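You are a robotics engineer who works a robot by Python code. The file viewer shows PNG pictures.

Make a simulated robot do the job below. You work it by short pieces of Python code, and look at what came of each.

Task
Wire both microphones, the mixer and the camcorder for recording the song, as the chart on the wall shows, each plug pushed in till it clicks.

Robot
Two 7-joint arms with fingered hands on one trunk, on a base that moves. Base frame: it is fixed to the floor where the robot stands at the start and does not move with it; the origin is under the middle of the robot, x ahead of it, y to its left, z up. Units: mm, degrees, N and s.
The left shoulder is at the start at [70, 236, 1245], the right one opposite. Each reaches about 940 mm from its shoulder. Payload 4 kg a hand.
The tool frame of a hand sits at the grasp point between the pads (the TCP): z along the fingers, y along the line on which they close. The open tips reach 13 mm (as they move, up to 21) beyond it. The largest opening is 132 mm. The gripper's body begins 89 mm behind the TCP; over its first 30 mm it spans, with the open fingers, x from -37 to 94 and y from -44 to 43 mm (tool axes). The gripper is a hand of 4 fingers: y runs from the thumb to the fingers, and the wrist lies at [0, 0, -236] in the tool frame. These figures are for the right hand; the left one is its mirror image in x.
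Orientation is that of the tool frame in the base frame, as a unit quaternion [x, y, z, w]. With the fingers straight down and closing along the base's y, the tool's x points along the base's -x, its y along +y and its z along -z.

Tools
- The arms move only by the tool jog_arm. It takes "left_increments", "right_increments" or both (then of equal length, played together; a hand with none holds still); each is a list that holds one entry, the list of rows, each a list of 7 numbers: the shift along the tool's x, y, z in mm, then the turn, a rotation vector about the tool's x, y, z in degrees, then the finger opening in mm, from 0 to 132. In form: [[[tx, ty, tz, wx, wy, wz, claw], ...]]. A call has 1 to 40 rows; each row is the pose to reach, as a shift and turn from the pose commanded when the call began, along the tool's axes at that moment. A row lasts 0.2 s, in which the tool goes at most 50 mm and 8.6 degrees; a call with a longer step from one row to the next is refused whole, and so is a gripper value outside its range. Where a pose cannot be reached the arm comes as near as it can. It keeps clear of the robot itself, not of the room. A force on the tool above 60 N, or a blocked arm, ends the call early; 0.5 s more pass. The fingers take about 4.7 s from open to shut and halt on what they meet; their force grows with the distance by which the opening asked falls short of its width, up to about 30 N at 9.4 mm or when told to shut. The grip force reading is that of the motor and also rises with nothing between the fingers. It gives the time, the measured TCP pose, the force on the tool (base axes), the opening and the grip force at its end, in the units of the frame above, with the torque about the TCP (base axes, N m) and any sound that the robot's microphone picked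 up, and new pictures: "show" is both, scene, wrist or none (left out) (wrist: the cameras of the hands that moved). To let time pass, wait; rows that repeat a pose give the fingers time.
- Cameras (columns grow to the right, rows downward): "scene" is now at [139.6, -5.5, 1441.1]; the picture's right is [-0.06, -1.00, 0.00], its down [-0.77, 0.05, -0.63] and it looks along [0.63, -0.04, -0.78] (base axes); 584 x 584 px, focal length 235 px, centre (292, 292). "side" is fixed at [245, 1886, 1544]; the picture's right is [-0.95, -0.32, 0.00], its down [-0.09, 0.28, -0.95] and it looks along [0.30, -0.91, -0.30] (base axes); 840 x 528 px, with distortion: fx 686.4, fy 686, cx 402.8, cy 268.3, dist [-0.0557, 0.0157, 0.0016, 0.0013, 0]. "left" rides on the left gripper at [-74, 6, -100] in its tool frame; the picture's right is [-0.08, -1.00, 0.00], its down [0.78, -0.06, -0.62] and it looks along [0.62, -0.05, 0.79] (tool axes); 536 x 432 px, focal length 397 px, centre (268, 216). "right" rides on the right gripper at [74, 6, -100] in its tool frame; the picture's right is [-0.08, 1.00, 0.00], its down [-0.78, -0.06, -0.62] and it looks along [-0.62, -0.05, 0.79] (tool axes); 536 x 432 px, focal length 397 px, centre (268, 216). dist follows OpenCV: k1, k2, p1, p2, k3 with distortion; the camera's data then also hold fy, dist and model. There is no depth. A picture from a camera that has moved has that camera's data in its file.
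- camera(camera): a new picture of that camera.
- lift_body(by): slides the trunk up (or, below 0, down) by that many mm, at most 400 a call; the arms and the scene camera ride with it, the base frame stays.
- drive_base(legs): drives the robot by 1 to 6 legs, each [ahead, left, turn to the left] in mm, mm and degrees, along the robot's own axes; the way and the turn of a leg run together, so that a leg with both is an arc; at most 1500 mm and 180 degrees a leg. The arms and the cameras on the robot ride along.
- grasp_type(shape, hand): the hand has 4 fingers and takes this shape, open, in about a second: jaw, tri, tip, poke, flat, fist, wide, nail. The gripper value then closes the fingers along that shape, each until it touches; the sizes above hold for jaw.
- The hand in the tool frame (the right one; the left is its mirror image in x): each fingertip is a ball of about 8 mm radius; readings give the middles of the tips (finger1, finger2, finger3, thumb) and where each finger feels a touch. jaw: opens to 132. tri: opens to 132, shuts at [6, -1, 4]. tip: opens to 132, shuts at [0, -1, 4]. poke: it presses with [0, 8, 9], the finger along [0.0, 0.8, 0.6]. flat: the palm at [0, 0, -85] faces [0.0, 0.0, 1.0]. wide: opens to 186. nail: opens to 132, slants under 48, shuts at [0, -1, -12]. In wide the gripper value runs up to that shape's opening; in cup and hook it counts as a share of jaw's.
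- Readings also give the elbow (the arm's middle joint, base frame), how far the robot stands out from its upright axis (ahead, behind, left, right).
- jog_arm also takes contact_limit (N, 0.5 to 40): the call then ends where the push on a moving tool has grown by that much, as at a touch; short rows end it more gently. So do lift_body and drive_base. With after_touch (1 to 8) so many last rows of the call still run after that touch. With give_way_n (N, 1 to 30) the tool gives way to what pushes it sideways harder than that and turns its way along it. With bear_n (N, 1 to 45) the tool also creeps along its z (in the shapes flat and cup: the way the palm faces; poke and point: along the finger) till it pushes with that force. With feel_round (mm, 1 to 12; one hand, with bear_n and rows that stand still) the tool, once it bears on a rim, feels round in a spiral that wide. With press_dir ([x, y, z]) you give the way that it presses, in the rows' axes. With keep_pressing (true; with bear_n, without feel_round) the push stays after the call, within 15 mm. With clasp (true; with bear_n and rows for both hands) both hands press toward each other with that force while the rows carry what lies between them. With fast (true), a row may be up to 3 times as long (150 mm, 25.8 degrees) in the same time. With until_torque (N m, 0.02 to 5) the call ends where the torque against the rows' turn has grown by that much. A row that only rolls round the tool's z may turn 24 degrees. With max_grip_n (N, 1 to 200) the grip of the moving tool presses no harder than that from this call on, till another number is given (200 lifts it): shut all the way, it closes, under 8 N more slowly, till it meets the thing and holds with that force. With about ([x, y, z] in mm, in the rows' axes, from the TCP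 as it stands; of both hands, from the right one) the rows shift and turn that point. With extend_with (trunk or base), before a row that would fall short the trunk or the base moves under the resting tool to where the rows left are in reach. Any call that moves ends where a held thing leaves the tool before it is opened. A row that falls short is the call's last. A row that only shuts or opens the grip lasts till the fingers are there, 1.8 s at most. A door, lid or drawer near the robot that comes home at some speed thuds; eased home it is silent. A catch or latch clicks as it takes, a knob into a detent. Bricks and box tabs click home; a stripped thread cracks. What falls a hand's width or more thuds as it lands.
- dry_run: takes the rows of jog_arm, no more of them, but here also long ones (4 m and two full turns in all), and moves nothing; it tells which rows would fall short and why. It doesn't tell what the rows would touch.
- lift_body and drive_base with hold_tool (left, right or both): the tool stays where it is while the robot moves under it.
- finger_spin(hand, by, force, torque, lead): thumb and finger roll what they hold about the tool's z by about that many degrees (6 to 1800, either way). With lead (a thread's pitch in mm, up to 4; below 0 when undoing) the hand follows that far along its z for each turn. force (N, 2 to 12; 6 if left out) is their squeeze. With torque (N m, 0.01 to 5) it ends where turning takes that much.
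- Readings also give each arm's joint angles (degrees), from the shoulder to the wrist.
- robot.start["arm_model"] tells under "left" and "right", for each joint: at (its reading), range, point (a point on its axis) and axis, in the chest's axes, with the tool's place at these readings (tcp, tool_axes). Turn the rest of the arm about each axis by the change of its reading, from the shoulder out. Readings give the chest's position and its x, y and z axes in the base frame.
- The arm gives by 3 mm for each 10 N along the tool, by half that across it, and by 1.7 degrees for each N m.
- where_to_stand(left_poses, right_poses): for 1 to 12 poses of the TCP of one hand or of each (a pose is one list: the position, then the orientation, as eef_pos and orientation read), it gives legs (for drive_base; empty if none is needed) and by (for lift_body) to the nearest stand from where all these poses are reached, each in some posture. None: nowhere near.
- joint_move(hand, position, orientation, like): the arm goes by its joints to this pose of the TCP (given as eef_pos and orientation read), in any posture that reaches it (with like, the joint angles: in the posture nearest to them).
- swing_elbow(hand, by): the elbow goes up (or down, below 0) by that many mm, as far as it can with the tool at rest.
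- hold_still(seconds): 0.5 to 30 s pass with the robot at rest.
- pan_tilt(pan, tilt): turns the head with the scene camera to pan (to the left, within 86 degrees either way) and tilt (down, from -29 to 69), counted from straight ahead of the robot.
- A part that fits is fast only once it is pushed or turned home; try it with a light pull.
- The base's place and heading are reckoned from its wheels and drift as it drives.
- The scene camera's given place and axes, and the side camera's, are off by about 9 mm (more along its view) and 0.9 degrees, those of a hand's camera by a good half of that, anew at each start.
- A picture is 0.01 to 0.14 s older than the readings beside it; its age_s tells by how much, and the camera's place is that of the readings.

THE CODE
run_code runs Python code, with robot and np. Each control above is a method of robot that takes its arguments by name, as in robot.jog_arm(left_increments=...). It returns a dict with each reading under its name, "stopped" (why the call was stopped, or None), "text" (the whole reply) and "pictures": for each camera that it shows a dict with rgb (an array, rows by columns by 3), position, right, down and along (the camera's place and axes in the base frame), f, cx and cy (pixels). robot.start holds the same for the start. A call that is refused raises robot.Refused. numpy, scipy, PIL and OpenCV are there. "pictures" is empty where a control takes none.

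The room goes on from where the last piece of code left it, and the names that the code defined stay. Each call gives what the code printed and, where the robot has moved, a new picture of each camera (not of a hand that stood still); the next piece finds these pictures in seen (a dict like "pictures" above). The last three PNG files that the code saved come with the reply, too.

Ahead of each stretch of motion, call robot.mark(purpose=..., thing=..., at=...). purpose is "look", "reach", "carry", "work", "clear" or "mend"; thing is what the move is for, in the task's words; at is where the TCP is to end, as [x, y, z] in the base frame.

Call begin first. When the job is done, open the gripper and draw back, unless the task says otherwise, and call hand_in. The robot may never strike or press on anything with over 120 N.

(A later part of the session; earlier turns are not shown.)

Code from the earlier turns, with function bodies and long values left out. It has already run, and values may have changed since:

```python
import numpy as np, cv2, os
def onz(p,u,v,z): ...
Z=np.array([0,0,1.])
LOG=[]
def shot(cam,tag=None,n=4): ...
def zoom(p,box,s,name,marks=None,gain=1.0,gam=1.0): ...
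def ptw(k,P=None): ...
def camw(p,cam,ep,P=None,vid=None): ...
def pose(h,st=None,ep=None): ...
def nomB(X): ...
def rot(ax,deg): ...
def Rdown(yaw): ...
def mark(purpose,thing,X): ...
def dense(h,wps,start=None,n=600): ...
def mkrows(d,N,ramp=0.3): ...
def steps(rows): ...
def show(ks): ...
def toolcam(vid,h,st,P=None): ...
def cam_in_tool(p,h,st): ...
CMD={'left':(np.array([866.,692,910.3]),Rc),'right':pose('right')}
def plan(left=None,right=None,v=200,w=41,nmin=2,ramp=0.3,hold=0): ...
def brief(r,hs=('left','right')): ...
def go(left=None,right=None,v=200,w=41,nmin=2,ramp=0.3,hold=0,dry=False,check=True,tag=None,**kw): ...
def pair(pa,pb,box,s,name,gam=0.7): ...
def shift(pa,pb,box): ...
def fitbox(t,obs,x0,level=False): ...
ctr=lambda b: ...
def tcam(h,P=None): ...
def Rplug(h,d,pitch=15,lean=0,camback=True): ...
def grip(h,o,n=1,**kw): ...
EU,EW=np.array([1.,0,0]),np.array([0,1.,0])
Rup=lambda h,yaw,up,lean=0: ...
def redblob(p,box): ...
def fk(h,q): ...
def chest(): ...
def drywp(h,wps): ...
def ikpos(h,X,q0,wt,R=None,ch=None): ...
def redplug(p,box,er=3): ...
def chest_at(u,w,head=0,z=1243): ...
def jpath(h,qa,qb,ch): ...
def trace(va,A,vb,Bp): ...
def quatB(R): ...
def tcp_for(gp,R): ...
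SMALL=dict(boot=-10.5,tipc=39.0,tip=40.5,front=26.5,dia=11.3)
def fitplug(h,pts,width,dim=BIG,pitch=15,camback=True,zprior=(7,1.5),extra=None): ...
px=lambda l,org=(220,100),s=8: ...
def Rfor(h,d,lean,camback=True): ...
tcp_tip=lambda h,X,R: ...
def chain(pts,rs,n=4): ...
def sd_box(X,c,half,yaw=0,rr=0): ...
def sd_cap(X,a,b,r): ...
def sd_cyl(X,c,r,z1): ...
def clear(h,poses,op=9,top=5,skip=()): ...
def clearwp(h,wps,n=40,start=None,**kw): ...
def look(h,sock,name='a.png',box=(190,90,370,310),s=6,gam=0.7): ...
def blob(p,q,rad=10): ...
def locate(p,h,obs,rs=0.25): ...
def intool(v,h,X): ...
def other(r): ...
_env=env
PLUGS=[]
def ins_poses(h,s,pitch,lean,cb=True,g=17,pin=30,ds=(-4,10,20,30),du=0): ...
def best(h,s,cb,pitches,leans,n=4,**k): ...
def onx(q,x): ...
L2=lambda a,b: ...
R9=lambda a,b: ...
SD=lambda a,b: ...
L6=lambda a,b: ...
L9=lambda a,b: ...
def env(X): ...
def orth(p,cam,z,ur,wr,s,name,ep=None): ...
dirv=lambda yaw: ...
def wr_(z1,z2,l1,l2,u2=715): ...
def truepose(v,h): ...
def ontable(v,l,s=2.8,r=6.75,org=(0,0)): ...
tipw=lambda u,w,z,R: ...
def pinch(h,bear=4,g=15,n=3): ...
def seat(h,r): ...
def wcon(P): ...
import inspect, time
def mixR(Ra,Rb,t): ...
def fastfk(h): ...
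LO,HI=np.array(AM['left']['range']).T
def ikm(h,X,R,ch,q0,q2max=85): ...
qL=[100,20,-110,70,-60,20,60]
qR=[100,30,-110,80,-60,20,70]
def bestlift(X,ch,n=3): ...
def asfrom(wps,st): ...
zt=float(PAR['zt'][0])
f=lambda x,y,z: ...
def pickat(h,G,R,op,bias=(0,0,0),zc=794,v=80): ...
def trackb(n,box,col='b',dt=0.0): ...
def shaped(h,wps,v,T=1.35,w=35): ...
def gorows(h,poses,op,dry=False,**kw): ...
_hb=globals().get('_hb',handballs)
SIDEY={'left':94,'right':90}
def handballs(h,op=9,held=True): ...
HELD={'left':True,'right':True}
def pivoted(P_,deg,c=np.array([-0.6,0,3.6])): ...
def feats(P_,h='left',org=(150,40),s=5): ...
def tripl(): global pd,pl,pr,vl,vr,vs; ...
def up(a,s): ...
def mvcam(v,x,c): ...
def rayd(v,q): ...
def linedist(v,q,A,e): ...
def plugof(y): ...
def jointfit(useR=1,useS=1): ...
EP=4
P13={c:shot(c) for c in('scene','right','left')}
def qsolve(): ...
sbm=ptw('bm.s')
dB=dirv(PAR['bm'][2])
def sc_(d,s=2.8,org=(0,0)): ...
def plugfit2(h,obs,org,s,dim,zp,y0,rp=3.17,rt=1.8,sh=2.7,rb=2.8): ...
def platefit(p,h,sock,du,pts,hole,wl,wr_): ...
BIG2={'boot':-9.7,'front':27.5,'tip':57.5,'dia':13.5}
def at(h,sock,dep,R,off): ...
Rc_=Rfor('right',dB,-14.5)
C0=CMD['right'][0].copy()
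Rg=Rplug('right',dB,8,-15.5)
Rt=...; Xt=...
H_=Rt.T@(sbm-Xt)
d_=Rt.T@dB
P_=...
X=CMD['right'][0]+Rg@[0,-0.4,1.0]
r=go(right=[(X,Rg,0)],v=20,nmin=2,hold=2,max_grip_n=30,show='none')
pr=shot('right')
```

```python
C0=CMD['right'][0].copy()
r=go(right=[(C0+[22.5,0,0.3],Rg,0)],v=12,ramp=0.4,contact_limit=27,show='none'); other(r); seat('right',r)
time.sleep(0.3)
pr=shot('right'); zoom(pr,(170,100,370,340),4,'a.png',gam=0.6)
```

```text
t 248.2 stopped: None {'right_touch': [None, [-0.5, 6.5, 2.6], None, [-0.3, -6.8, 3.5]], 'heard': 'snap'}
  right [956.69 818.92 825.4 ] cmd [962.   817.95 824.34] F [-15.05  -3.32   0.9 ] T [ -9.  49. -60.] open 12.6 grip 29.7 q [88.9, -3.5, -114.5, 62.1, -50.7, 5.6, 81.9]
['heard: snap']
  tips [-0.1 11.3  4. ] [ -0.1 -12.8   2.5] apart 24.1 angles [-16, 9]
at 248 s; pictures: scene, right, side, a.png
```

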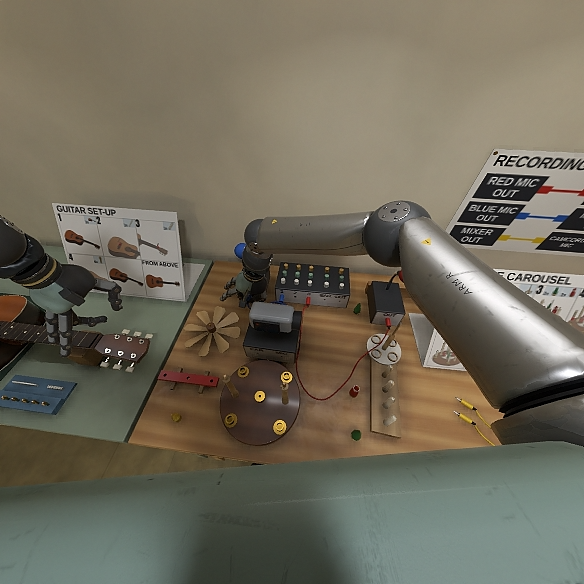

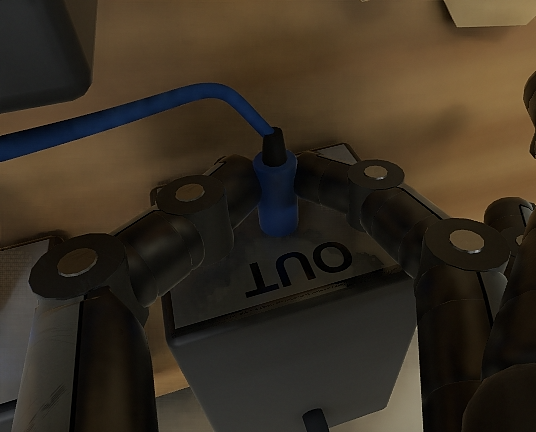

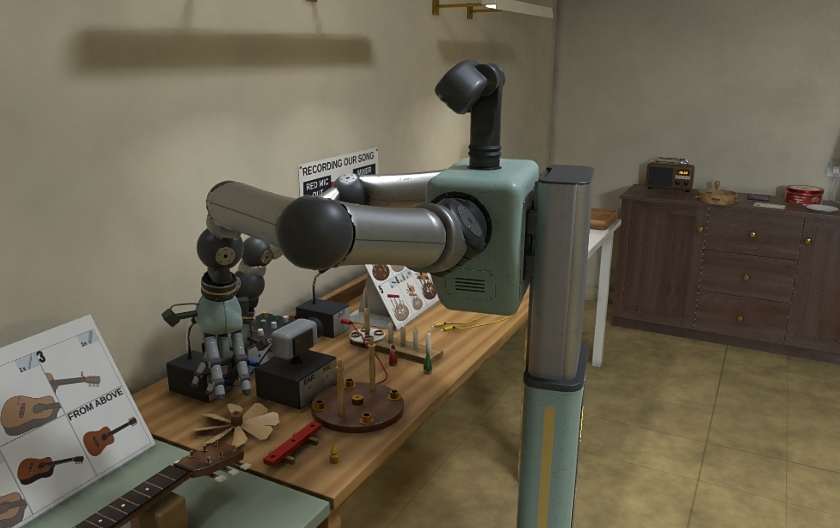

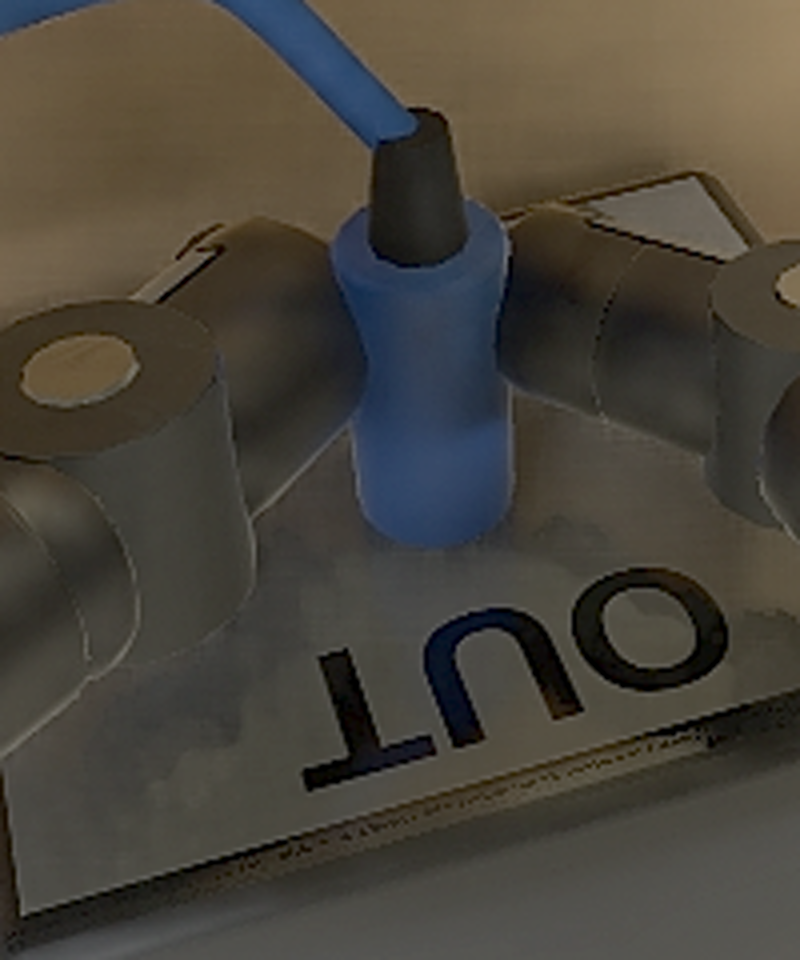

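```python
X=CMD['right'][0]+[-10.5,-0.3,0]
mark('work','blue plug in blue mic OUT (light pull)',X)
r=go(right=[(X,Rg,0)],v=20,hold=2,show='none'); other(r)
pr=shot('right'); zoom(pr,(170,100,370,340),4,'a.png',gam=0.6)
for i in range(33,40): print(i,LOG[i][1],LOG[i][3].get('right_shape'),LOG[i][3]['right_fingertips'],LOG[i][3]['right_gripper_width'])
zoom(LOG[37][2],(0,0,536,432),2.8,'b.png',gam=0.5); zoom(LOG[38][2],(380,240,540,400),6,'c.png',gam=0.6)
```

```text
t 249.5 stopped: None {'right_touch': [None, [0.2, 7.8, 2.6], None, [-0.2, -7.0, 3.4]]}
  right [955.33 817.29 824.5 ] cmd [951.5  817.65 824.34] F [2.7  0.94 0.37] T [-4. 20. 30.] open 12.6 grip 29.6 q [89.1, -2.6, -114.0, 64.5, -50.7, 3.5, 83.0]
[]
33 left nail [[22.2, 100.2, -10.3], [-0.1, 73.8, 4.6], [-22.9, 101.3, -10.5], [0.4, -75.3, 4.5]] 132.1
34 right nail [[22.2, 100.2, -10.3], [-0.1, 73.8, 4.6], [-22.9, 101.3, -10.5], [0.4, -75.3, 4.5]] 132.1
35 side nail [[22.2, 100.2, -10.3], [-0.9, 23.0, -10.9], [-22.9, 101.3, -10.5], [-0.5, -24.0, -12.8]] 28.8
36 scene nail [[22.2, 100.2, -10.3], [-0.9, 23.0, -10.9], [-22.9, 101.3, -10.5], [-0.5, -24.0, -12.8]] 28.8
37 right nail [[22.2, 100.2, -10.3], [-0.9, 23.0, -10.9], [-22.9, 101.3, -10.5], [-0.5, -24.0, -12.8]] 28.8
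38 side tip [[23.1, 101.2, -9.5], [0.4, 19.2, 5.3], [-22.1, 100.8, -9.8], [0.3, -21.6, 4.1]] 21.3
39 right tip [[23.1, 101.2, -9.5], [0.4, 19.2, 5.3], [-22.1, 100.8, -9.8], [0.3, -21.6, 4.1]] 21.3
at 250 s; pictures: scene, side, a.png, b.png, c.png
```

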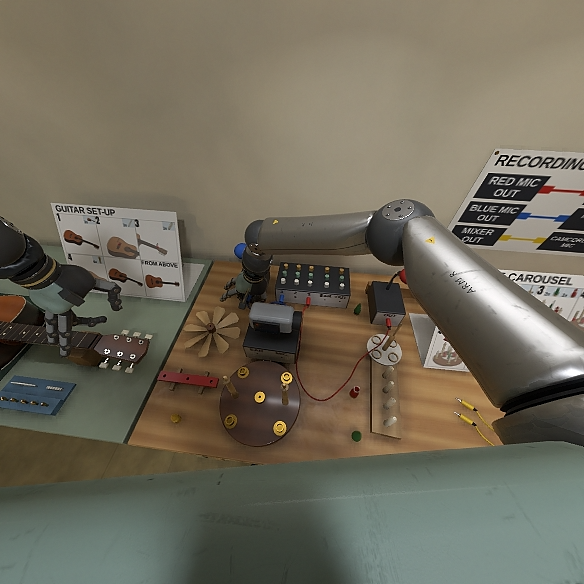

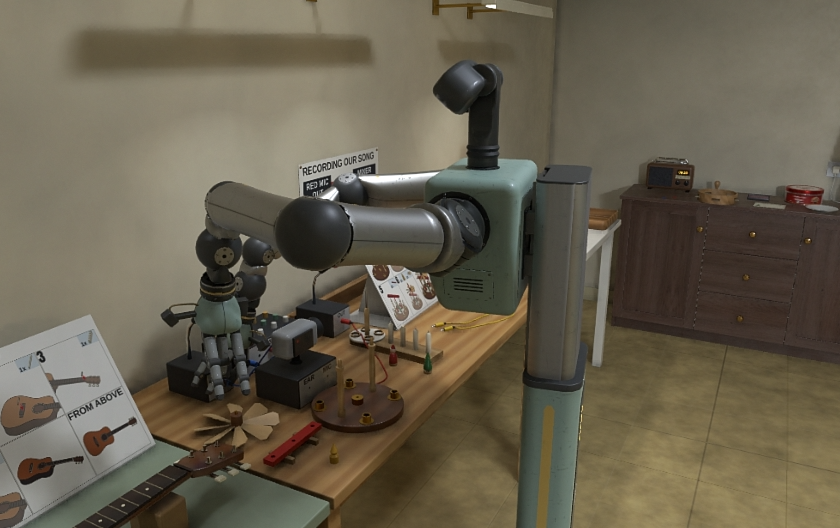

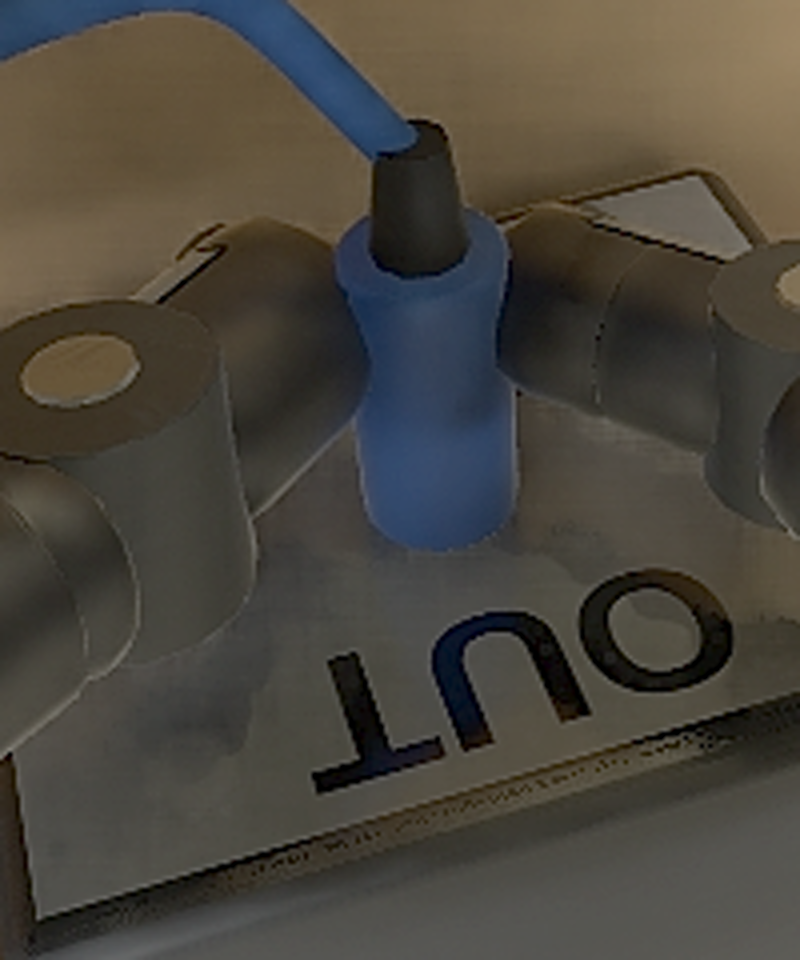

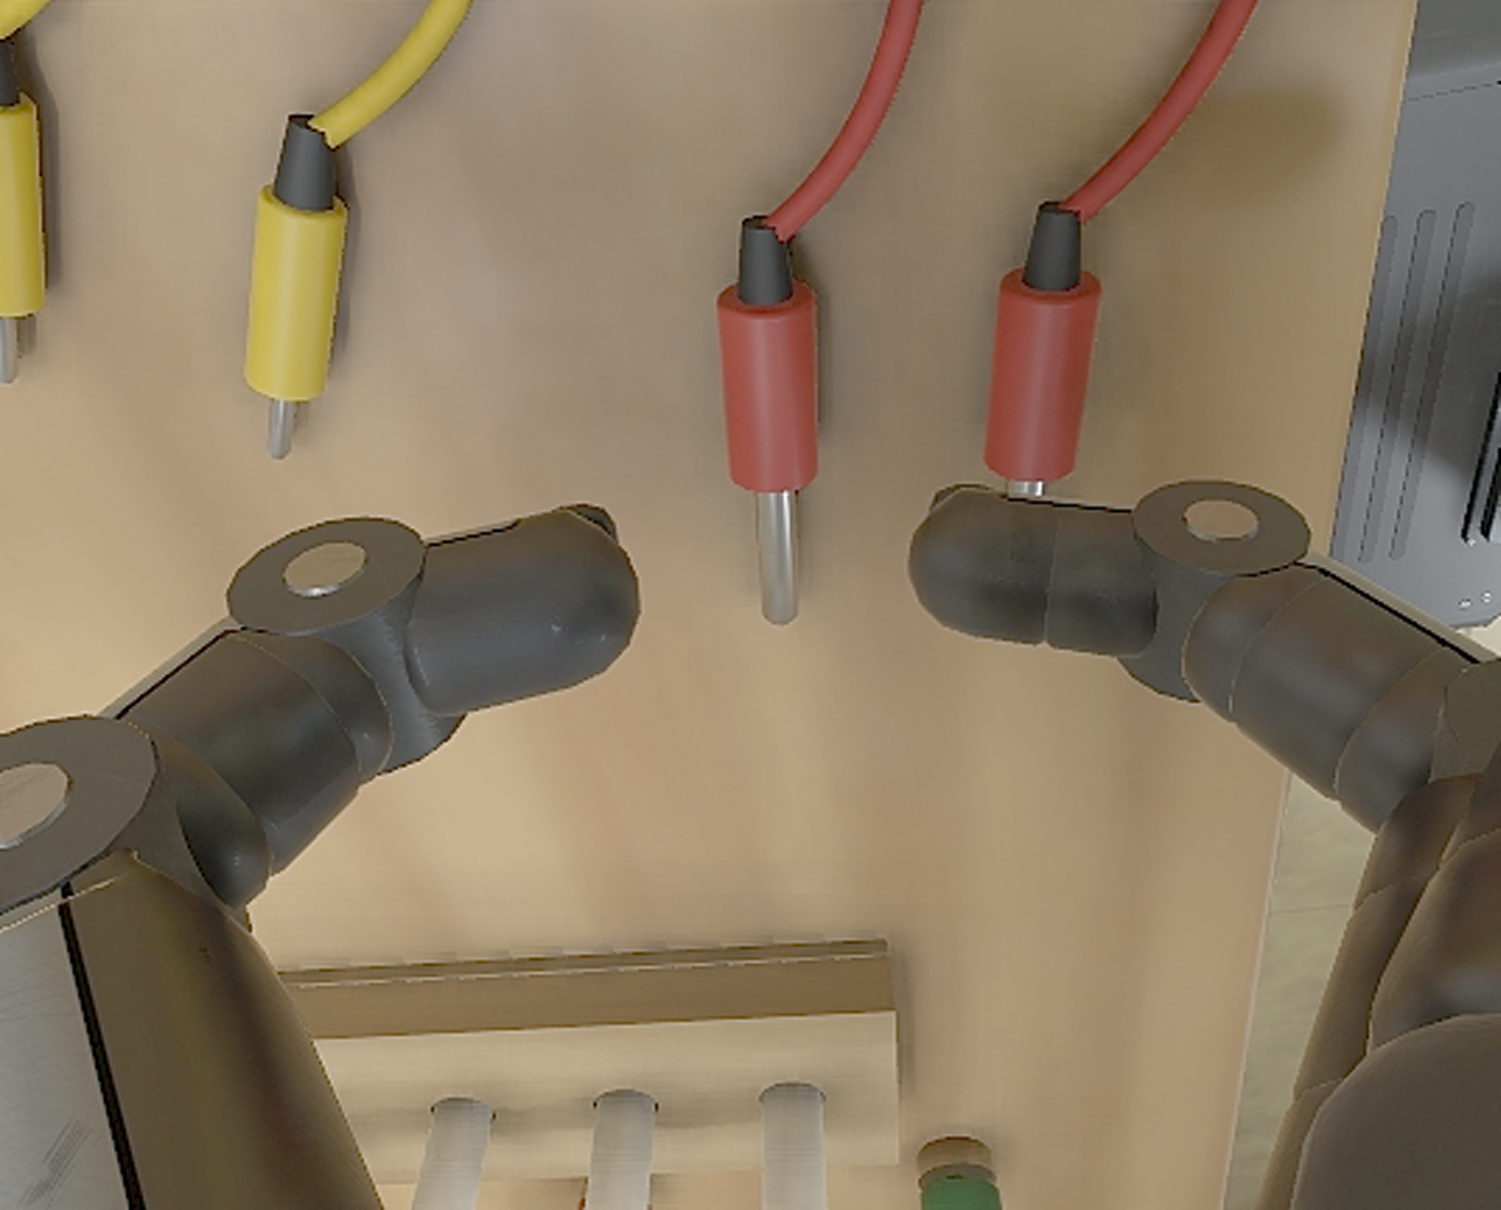

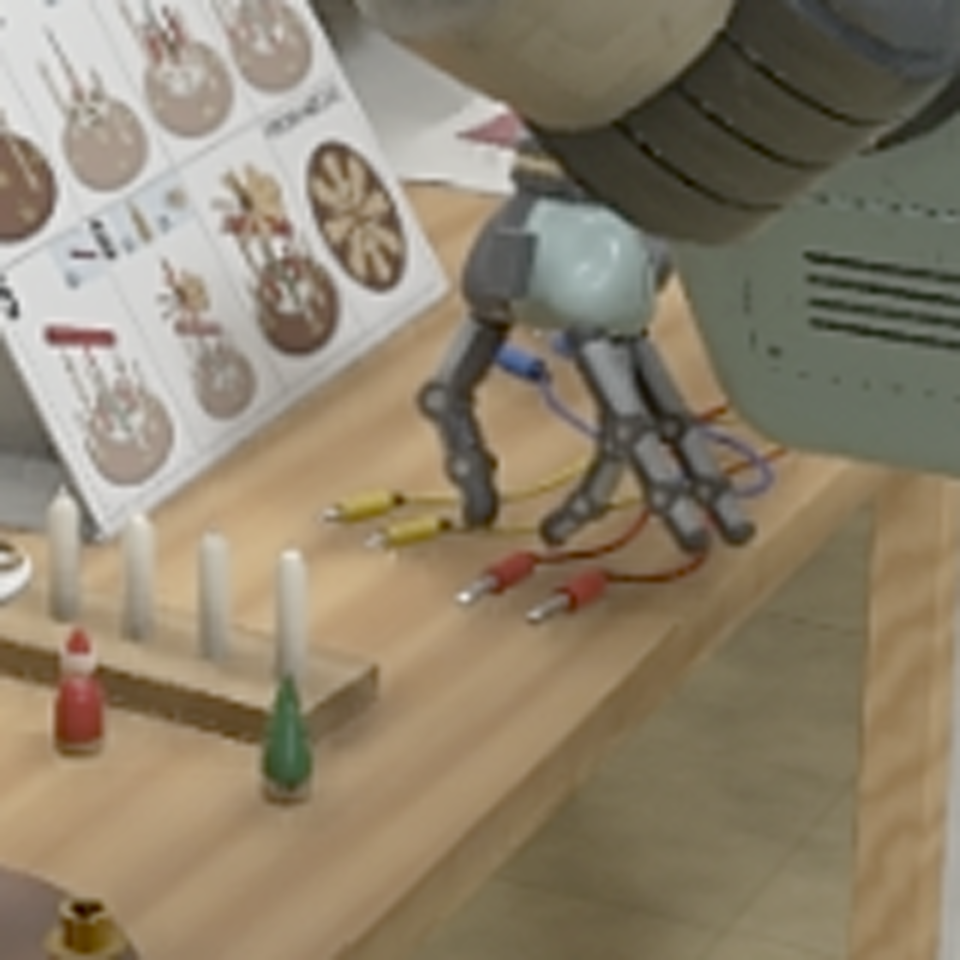

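```python
print([(b[0],np.round(b[1]).tolist(),round(float(b[2]),1)) for b in _hb('right',10) if b[0] in('finger','thumb')])
c=tcam('right')
def onx(q,x):
    d=rayd(c,q); return c['position']+d*(x-c['position'][0])/d[0]
print('nail',[onx(np.array(q)/2.8,x).round() for q,x in(((325,570),11),((15,800),12),((1222,520),9.5),((552,590),0),((985,565),0))])
print('tip19',[onx(np.array(q)/2.8,x).round() for q,x in(((485,540),11),((180,745),12),((1100,482),9.5),((1357,680),10.5))])
print('tip11',[onx(np.array(q)/2.8,x).round() for q,x in(((535,535),11),((225,730),12),((1052,483),9.5),((1310,675),10.5))])
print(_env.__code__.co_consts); print(ptw('tree2'),ptw('cc2.sMIC'),ptw('mx.sOUT'),ptw('post2'),SMALL)
```

```text
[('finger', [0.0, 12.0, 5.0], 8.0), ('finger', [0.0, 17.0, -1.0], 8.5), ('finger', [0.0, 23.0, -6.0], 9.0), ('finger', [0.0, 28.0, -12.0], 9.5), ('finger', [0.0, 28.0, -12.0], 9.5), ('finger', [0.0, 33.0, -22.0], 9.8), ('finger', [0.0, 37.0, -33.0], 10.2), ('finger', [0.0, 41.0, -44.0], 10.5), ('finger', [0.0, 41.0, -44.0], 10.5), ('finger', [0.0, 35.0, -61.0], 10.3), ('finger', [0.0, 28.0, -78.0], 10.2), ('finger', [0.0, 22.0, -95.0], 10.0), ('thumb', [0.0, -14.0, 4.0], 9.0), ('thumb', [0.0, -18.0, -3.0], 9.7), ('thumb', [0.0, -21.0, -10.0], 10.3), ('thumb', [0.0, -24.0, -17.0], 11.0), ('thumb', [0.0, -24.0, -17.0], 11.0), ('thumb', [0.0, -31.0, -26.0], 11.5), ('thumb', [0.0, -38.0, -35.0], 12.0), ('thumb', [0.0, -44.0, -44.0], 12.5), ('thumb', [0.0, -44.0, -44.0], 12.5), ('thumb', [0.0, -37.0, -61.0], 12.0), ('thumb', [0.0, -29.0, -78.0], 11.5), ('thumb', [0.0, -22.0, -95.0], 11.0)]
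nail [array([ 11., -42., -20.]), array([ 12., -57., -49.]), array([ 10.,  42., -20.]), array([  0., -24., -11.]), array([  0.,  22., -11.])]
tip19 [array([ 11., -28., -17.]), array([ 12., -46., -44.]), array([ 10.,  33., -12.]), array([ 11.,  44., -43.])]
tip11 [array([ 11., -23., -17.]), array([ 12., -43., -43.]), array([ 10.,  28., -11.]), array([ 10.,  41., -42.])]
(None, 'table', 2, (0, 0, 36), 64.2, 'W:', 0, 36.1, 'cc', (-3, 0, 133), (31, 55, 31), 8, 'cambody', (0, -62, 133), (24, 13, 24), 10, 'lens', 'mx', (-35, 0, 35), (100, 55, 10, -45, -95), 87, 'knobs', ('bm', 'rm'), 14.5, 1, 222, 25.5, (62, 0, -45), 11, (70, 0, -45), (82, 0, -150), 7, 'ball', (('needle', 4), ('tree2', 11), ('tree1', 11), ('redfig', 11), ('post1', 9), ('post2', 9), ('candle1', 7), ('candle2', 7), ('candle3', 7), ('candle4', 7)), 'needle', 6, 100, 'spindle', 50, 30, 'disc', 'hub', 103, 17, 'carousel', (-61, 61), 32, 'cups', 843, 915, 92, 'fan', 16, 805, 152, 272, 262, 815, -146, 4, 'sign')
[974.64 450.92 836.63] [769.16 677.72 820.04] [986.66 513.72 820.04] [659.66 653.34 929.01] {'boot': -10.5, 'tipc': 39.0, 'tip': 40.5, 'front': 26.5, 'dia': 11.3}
at 250 s; pictures: none, as the robot has not moved
```

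```python
_hb2=globals().get('_hb2',handballs); SHAPE={'left':'tip','right':'tip'}
def handballs(h,op=9,held=True):
    B=_hb2(h,op,held)
    if SHAPE[h]=='tip': return B
    B=[b for b in B if b[0] not in('finger','thumb')]
    def chain(n,P,Rr):
        for i in range(len(P)-1):
            for t in np.linspace(0,1,4): B.append((n,np.r_[0,(1-t)*np.array(P[i])+t*np.array(P[i+1])],(1-t)*Rr[i]+t*Rr[i+1]))
    k=0.27*(op-10); chain('thumb',[(-op/2-9.6,-12.8),(-op/2-27.6,-20),(-52-k,-48),(-22,-95)],[9,11,12.5,11]); chain('finger',[(op/2+8.6,-10.9),(op/2+27.6,-20),(47+k,-47),(22,-95)],[8,9.5,10.5,10])
    return B
sO,sM=ptw('mx.sOUT'),ptw('cc2.sMIC'); PLUGS.append('bm.s'); HELD.update(left=False,right=False)
def scan(h,s,shape,pits,les,n=3,cb=True):
    SHAPE[h]=shape; L=[]; z=-9 if shape=='nail' else 4
    for pi in pits:
        for le in les:
            R=Rplug(h,EU,pi,le,cb); ps=[(s+[d-14-19,0,0]-R@[0,-0.5,z],R) for d in(-5,5,14)]; cs=[]
            for SIDEY[h] in(78,94): cs.append(clear(h,ps,op=10,top=3))
            cs.append(clear(h,ps[1:],op=17,top=3)); L.append((min(cs,key=lambda c:c[0][0]),pi,le))
    L.sort(key=lambda x:(-min(x[0][0][0],7),-x[0][1][0])); print(h,shape,s)
    for l in L[:n]: print('   ',l[1:],l[0])
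    SHAPE[h]='tip'; SIDEY[h]=80
for h in('right','left'):
    for s in(sO,sM):
        scan(h,s,'nail',(0,5),range(-60,61,5)); scan(h,s,'tip',(0,5,10,15,20),range(-60,61,5))
```

```text
right nail [986.66 513.72 820.04]
    (0, -20) [(-12.8, 'mx', 'side-1', 2), (-8.8, 'tree2', 'thumb', 2), (7.3, 'knobs', 'side-1', 2)]
    (5, 20) [(-12.8, 'mx', 'side-1', 2), (-11.9, 'table', 'side+1', 0), (13.5, 'knobs', 'side-1', 2)]
    (5, 5) [(-13.0, 'mx', 'side-1', 2), (7.2, 'table', 'side+1', 0), (10.4, 'tree2', 'thumb', 2)]
right tip [986.66 513.72 820.04]
    (20, -30) [(0.4, 'tree2', 'thumb', 1), (4.8, 'rmball', 'wrist', 1), (10.0, 'mx', 'thumb', 1)]
    (20, -50) [(-0.7, 'tree2', 'thumb', 1), (1.4, 'rm', 'palm', 1), (7.9, 'rmball', 'wrist', 1)]
    (20, -45) [(-1.3, 'rmball', 'wrist', 2), (-0.3, 'tree2', 'thumb', 2), (6.6, 'needle', 'wrist', 0)]
right nail [769.16 677.72 820.04]
    (0, -40) [(-8.4, 'cups', 'thumb', 0), (-2.5, 'cc', 'side-1', 2), (-2.3, 'carousel', 'thumb', 0)]
    (0, -45) [(-8.4, 'cups', 'thumb', 0), (-5.0, 'carousel', 'thumb', 0), (3.4, 'cc', 'side-1', 2)]
    (0, -50) [(-8.4, 'cups', 'thumb', 0), (-7.6, 'carousel', 'thumb', 0), (6.9, 'cc', 'thumb', 2)]
right tip [769.16 677.72 820.04]
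    (0, -30) [(-6.0, 'cups', 'thumb', 0), (-3.8, 'cc', 'side-1', 2), (-1.5, 'post2', 'cam', 1)]
    (5, -30) [(-6.1, 'cups', 'thumb', 0), (-5.3, 'post2', 'cam', 2), (-2.1, 'cc', 'side-1', 2)]
    (15, -30) [(-6.2, 'cups', 'thumb', 0), (-5.9, 'post2', 'cam', 2), (1.3, 'cc', 'side-1', 2)]
left nail [986.66 513.72 820.04]
    (5, 40) [(8.7, 'mx', 'thumb', 2), (14.6, 'table', 'thumb', 0), (17.1, 'tree2', 'side-1', 0)]
    (5, 35) [(8.7, 'mx', 'thumb', 2), (11.9, 'tree2', 'side-1', 0), (17.4, 'table', 'thumb', 0)]
    (5, 45) [(8.7, 'mx', 'thumb', 2), (11.9, 'table', 'thumb', 0), (16.0, 'knobs', 'palm', 2)]
left tip [986.66 513.72 820.04]
    (5, 35) [(9.6, 'mx', 'thumb', 2), (21.3, 'table', 'thumb', 0), (21.4, 'tree2', 'side-1', 0)]
    (10, 35) [(9.9, 'mx', 'thumb', 2), (21.3, 'table', 'thumb', 0), (23.0, 'tree2', 'side-1', 0)]
    (15, 35) [(9.9, 'mx', 'thumb', 2), (21.2, 'table', 'thumb', 0), (24.6, 'tree2', 'side-1', 0)]
left nail [769.16 677.72 820.04]
    (5, 25) [(4.8, 'carousel', 'thumb', 0), (6.5, 'cambody', 'palm', 1), (9.5, 'cc', 'thumb', 1)]
    (5, 20) [(4.8, 'cups', 'finger', 0), (6.3, 'cambody', 'palm', 2), (7.1, 'cc', 'side-1', 2)]
    (5, 15) [(3.6, 'cups', 'finger', 0), (6.2, 'cambody', 'palm', 2), (6.6, 'cc', 'side-1', 2)]
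left tip [769.16 677.72 820.04]
    (15, 30) [(3.6, 'carousel', 'thumb', 0), (9.6, 'cups', 'finger', 0), (10.2, 'cc', 'thumb', 1)]
    (10, 30) [(3.6, 'carousel', 'thumb', 0), (9.5, 'cups', 'finger', 0), (10.2, 'cc', 'thumb', 1)]
    (5, 30) [(3.6, 'carousel', 'thumb', 0), (8.0, 'cambody', 'palm', 1), (9.4, 'cups', 'finger', 0)]
at 250 s; pictures: none, as the robot has not moved
```

```python
v=camw(P13['scene'],'scene',EP); f=lambda x,y: onz(v,*px([(x,y)],(220,200),5)[0],zt+5.6)
YA=[f(1280,1048),f(1237,1020),f(1185,990)]; YB=[f(1275,1120),f(1232,1093),f(1172,1058)]
for Y in(YA,YB): d=Y[2]-Y[0]; print(np.round(Y,1).tolist(),np.degrees(np.arctan2(d[1],d[0])),np.linalg.norm(d))
dY=dirv(62); print('sep',np.dot(YB[1]-YA[1],dY),np.dot(YB[1]-YA[1],np.cross(Z,dY)))
def nailpose(s,pi,le,d): R=Rplug('left',EU,pi,le); return s+[d-33,0,0]-R@[0,0,-9],R
POS2={'pick':(np.array([670,190,779.]),Rplug('left',dY,5,0),[90,0,-115,100,-60,0,130]),
 'mid':(np.array([680,200,1100.]),Rplug('left',dirv(35),5,30),[120,10,-100,100,-60,30,100]),
 'lift':(np.array([700,230,1400.]),Rplug('left',dirv(10),5,55),[130,20,-90,100,-50,70,60]),
 'over':(np.array([760,540,1460.]),Rplug('left',dirv(0),15,55),[140,50,-100,90,-50,70,30]),
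 'land':(np.array([940,560,1345.]),Rplug('left',dirv(0),15,50),[130,40,-100,70,-50,70,30]),
 'lay':(np.array([670,600,1030.]),Rplug('left',dirv(0),0,20),[130,50,-110,120,-70,20,30]),
 'MIC':(*nailpose(sM,6,24,-8),[50,50,-70,125,-65,-22,60]),'MICb':(*nailpose(sM,6,24,-8),[100,60,-120,115,-60,0,40]),
 'pick2':(np.array([880,555,779.]),Rplug('left',EU,5,0),qL),'OUT':(*nailpose(sO,5,38,14),qL)}
print(list(POS2))
for st in[(340,380,0),(340,320,0),(300,380,0),(300,320,0),(300,260,5),(270,340,0),(300,420,-8),(300,260,15),(260,280,8)]:
    print(st,[int(ikm('left',X,R,chest_at(*st),q,q2max=80)[0]) for X,R,q in POS2.values()])
```

```text
[[699.7, 162.4, 787.8], [711.1, 179.7, 787.8], [723.3, 201.9, 787.8]] 59.091008384333904 46.054881313815706
[[664.8, 177.3, 787.8], [674.9, 194.4, 787.8], [688.1, 219.3, 787.8]] 60.99434368271818 48.028497312106374
sep -4.097513319616348 38.83727164446177
['pick', 'mid', 'lift', 'over', 'land', 'lay', 'MIC', 'MICb', 'pick2', 'OUT']
(340, 380, 0) [-2, 5, 30, 21, 32, 0, 17, 12, 26, 43]
(340, 320, 0) [4, 4, 25, 13, 28, 3, 15, 6, 26, 42]
(300, 380, 0) [-1, 12, 35, 22, 33, 7, 18, 17, 26, 42]
(300, 320, 0) [6, 12, 30, 15, 28, 11, 16, 13, 26, 40]
(300, 260, 5) [10, 12, 30, 13, 21, 10, 17, 18, 27, 27]
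(270, 340, 0) [4, 17, 36, 19, 28, 15, 18, 18, 26, 30]
(300, 420, -8) [0, 8, 33, 18, 29, 0, 18, 8, 26, 45]
(300, 260, 15) [2, 19, 37, 24, 21, 20, 33, 33, 26, 4]
(260, 280, 8) [5, 23, 39, 22, 18, 18, 28, 28, 26, -99]
at 250 s; pictures: none, as the robot has not moved
```

```python
for st in[(300,260,5),(305,230,8),(310,200,10),(310,240,2)]:
    print(st,[int(ikm('left',X,R,chest_at(*st),q,q2max=80)[0]) for X,R,q in POS2.values()],ikm('left',*POS2['pick'][:2],chest_at(*st),POS2['pick'][2])[1].round())
X0=np.array([954.,817.7,824.3]); offR=np.array([-1.,-0.5,0])
RRp=Rplug('right',dirv(0),8,-8)
wr=[(X0+[-4,-4,17],Rg,18),(np.array([928,808,900.]),Rplug('right',EU,10,-14),18),(np.array([912,720,990.]),Rplug('right',EU,10,-12),18),(np.array([870,500,1040.]),RRp,18),(np.array([830,260,1040.]),RRp,18)]
print(clearwp('right',[(a-offR,b,o) for a,b,o in wr],start=(X0-offR,Rg),op=18,n=100,top=8),[int(ikm('right',a,b,chest(),[120,50,-115,100,-55,20,60],q2max=80)[0]) for a,b,o in wr])
RL1=Rplug('left',dirv(-55),3,8); RL2=Rplug('left',dirv(10),5,5)
print(np.degrees(np.arctan2(CMD['left'][1][1,0],CMD['left'][1][0,0])))
wl=[(np.array([790,940,1015.]),RL1,17),(np.array([790,790,1015.]),RL2,17)]
print(clearwp('left',wl,op=132,top=3),[int(ikm('left',a,b,chest(),[130,50,-125,115,-70,10,0])[0]) for a,b,o in wl])
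go(left=wl,right=wr,v=170,dry=True)
```

```text
(300, 260, 5) [10, 12, 30, 13, 21, 10, 17, 18, 27, 27] [  84.  -13. -113.   90.  -74.   -8.  160.]
(305, 230, 8) [11, 10, 30, 13, 15, 11, 19, 21, 27, 20] [  85.  -11. -114.   94.  -72.   -8.  159.]
(310, 200, 10) [13, 7, 30, 12, 11, 10, 21, 23, 27, 14] [  86.   -9. -115.   98.  -71.   -9.  159.]
(310, 240, 2) [8, 6, 26, 5, 17, 1, 14, 11, 27, 33] [  82.   -6. -111.   97.  -76.  -11.  164.]
[(1.1, 'plug bm.s', 'finger', 0), (9.0, 'cambody', 'cam', 3), (9.8, 'bmball', 'palm', 6), (10.2, 'bm', 'thumb', 0), (24.9, 'table', 'thumb', 0), (33.8, 'cc', 'thumb', 7), (34.9, 'mx', 'thumb', 0), (42.8, 'plug mx.s1', 'thumb', 0)] [23, 24, 29, 19, -8]
-120.58164840307806
[(62.4, 'cambody', 'finger', 39), (92.6, 'lens', 'finger', 39), (120.0, 'post1', 'side+1', 28)] [15, 20]
['right hand would fall short: row 23, 24, 25, 26 (row 23: joint 3, 5 at its end (1 is at the shoulder); short by 7.0 mm and 0.0 degrees; another posture of the arm reaches the last pose; with extend_with the robot looks for a place from which the rows are in reach)']
at 250 s; pictures: scene, side
```

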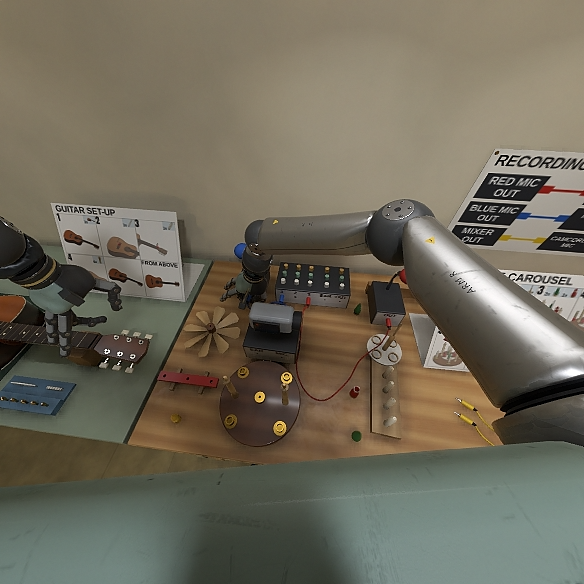

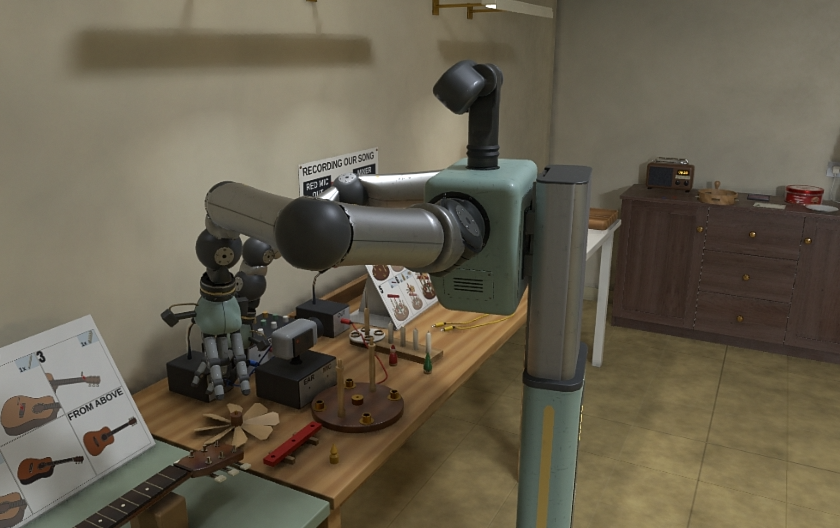

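```python
import inspect, time
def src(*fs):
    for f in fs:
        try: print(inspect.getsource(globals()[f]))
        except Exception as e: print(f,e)
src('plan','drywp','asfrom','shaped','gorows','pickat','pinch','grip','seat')
```

```text
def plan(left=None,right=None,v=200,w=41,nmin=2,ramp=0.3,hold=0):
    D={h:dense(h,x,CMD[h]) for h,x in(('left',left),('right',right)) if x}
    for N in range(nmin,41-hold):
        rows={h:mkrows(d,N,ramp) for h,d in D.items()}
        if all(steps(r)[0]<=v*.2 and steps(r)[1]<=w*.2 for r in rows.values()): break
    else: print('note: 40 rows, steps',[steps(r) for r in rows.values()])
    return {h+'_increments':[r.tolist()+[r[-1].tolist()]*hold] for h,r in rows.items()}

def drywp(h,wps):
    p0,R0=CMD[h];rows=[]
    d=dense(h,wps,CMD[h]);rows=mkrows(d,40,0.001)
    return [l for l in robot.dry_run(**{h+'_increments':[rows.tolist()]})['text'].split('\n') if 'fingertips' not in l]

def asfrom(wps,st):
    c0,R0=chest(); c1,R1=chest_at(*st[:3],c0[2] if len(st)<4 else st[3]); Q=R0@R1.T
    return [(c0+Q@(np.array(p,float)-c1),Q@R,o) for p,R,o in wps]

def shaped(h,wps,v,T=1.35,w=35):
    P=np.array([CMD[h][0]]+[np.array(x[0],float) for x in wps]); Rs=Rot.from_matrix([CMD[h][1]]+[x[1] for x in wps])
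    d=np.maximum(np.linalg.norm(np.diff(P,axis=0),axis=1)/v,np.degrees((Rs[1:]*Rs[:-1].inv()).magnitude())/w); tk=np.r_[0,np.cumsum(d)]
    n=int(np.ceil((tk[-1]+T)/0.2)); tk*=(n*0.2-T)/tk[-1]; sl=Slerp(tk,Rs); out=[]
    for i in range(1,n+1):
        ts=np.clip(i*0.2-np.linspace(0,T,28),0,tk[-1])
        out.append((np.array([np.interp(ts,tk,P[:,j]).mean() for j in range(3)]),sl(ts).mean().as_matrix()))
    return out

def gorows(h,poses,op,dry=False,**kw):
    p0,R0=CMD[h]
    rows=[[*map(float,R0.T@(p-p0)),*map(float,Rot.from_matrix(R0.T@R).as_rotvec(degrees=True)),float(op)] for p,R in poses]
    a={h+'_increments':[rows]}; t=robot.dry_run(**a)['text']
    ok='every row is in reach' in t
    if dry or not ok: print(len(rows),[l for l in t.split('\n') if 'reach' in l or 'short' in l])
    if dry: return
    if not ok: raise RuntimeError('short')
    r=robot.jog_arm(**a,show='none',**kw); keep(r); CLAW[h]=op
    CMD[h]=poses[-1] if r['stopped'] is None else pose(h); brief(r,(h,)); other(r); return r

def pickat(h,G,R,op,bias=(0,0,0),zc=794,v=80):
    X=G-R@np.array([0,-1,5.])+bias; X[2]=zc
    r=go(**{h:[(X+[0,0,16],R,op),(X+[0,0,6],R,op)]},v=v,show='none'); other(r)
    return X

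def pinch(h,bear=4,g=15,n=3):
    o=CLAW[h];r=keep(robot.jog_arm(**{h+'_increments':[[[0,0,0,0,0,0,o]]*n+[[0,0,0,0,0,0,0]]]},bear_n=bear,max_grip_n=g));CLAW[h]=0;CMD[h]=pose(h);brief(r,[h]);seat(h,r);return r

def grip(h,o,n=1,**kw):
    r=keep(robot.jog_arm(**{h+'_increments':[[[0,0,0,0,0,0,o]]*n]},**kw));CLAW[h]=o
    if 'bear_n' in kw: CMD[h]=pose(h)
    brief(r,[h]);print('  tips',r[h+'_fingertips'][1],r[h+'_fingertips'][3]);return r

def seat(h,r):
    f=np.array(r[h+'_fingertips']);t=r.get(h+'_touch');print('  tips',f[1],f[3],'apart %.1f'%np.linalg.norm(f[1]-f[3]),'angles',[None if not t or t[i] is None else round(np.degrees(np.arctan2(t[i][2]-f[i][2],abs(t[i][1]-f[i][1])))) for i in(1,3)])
at 250 s; pictures: none, as the robot has not moved
```

```python
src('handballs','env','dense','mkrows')
print(LO,HI,SHAPE,SIDEY,HELD,PLUGS,qL,qR)
p=shot('scene'); zoom(p,(0,0,584,584),2,'a.png',gam=0.8)
p2=shot('side'); zoom(p2,(0,0,840,528),1.6,'b.png',gam=0.8)
```

```text
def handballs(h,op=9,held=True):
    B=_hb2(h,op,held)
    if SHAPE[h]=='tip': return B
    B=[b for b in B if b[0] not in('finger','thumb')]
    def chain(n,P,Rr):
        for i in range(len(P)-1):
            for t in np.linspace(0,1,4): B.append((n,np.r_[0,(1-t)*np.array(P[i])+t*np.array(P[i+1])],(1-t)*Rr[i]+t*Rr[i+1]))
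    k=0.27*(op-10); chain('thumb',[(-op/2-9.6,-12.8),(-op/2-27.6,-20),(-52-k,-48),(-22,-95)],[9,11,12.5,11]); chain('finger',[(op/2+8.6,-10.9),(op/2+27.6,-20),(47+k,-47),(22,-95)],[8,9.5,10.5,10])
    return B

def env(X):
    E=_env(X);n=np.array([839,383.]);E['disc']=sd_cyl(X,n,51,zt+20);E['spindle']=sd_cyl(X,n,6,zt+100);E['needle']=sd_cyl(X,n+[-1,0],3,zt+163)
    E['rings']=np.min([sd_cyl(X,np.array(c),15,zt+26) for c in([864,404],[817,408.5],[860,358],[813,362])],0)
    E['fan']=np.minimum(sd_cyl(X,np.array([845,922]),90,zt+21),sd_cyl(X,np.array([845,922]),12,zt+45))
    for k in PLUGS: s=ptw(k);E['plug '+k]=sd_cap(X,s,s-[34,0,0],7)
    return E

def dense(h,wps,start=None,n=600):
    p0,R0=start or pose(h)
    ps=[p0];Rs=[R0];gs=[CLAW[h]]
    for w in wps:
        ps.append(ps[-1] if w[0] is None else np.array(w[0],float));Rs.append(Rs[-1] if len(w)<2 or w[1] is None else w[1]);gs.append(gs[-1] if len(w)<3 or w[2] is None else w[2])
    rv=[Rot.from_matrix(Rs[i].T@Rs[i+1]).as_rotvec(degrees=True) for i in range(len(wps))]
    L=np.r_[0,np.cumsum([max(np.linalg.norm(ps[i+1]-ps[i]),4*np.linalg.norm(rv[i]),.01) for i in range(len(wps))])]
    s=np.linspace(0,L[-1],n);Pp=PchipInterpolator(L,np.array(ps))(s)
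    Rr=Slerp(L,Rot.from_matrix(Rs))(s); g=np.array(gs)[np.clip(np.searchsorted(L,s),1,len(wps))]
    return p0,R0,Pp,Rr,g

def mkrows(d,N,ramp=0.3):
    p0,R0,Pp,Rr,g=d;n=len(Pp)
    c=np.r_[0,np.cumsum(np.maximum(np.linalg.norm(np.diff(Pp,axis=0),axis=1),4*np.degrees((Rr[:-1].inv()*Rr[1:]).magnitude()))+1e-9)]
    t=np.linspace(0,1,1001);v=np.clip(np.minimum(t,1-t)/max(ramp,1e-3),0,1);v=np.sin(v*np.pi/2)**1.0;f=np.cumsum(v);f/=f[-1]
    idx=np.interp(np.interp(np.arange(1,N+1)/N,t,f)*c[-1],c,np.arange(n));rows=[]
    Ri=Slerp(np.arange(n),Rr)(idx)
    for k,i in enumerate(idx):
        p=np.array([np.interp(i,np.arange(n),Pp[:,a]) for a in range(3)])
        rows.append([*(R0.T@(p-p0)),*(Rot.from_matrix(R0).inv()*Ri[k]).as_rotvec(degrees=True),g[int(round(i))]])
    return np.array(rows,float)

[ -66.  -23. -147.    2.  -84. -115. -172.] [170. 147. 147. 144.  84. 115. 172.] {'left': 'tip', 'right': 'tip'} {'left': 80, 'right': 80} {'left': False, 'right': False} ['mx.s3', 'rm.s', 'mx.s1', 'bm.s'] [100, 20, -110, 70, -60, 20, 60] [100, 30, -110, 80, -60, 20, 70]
at 250 s; pictures: a.png, b.png
```

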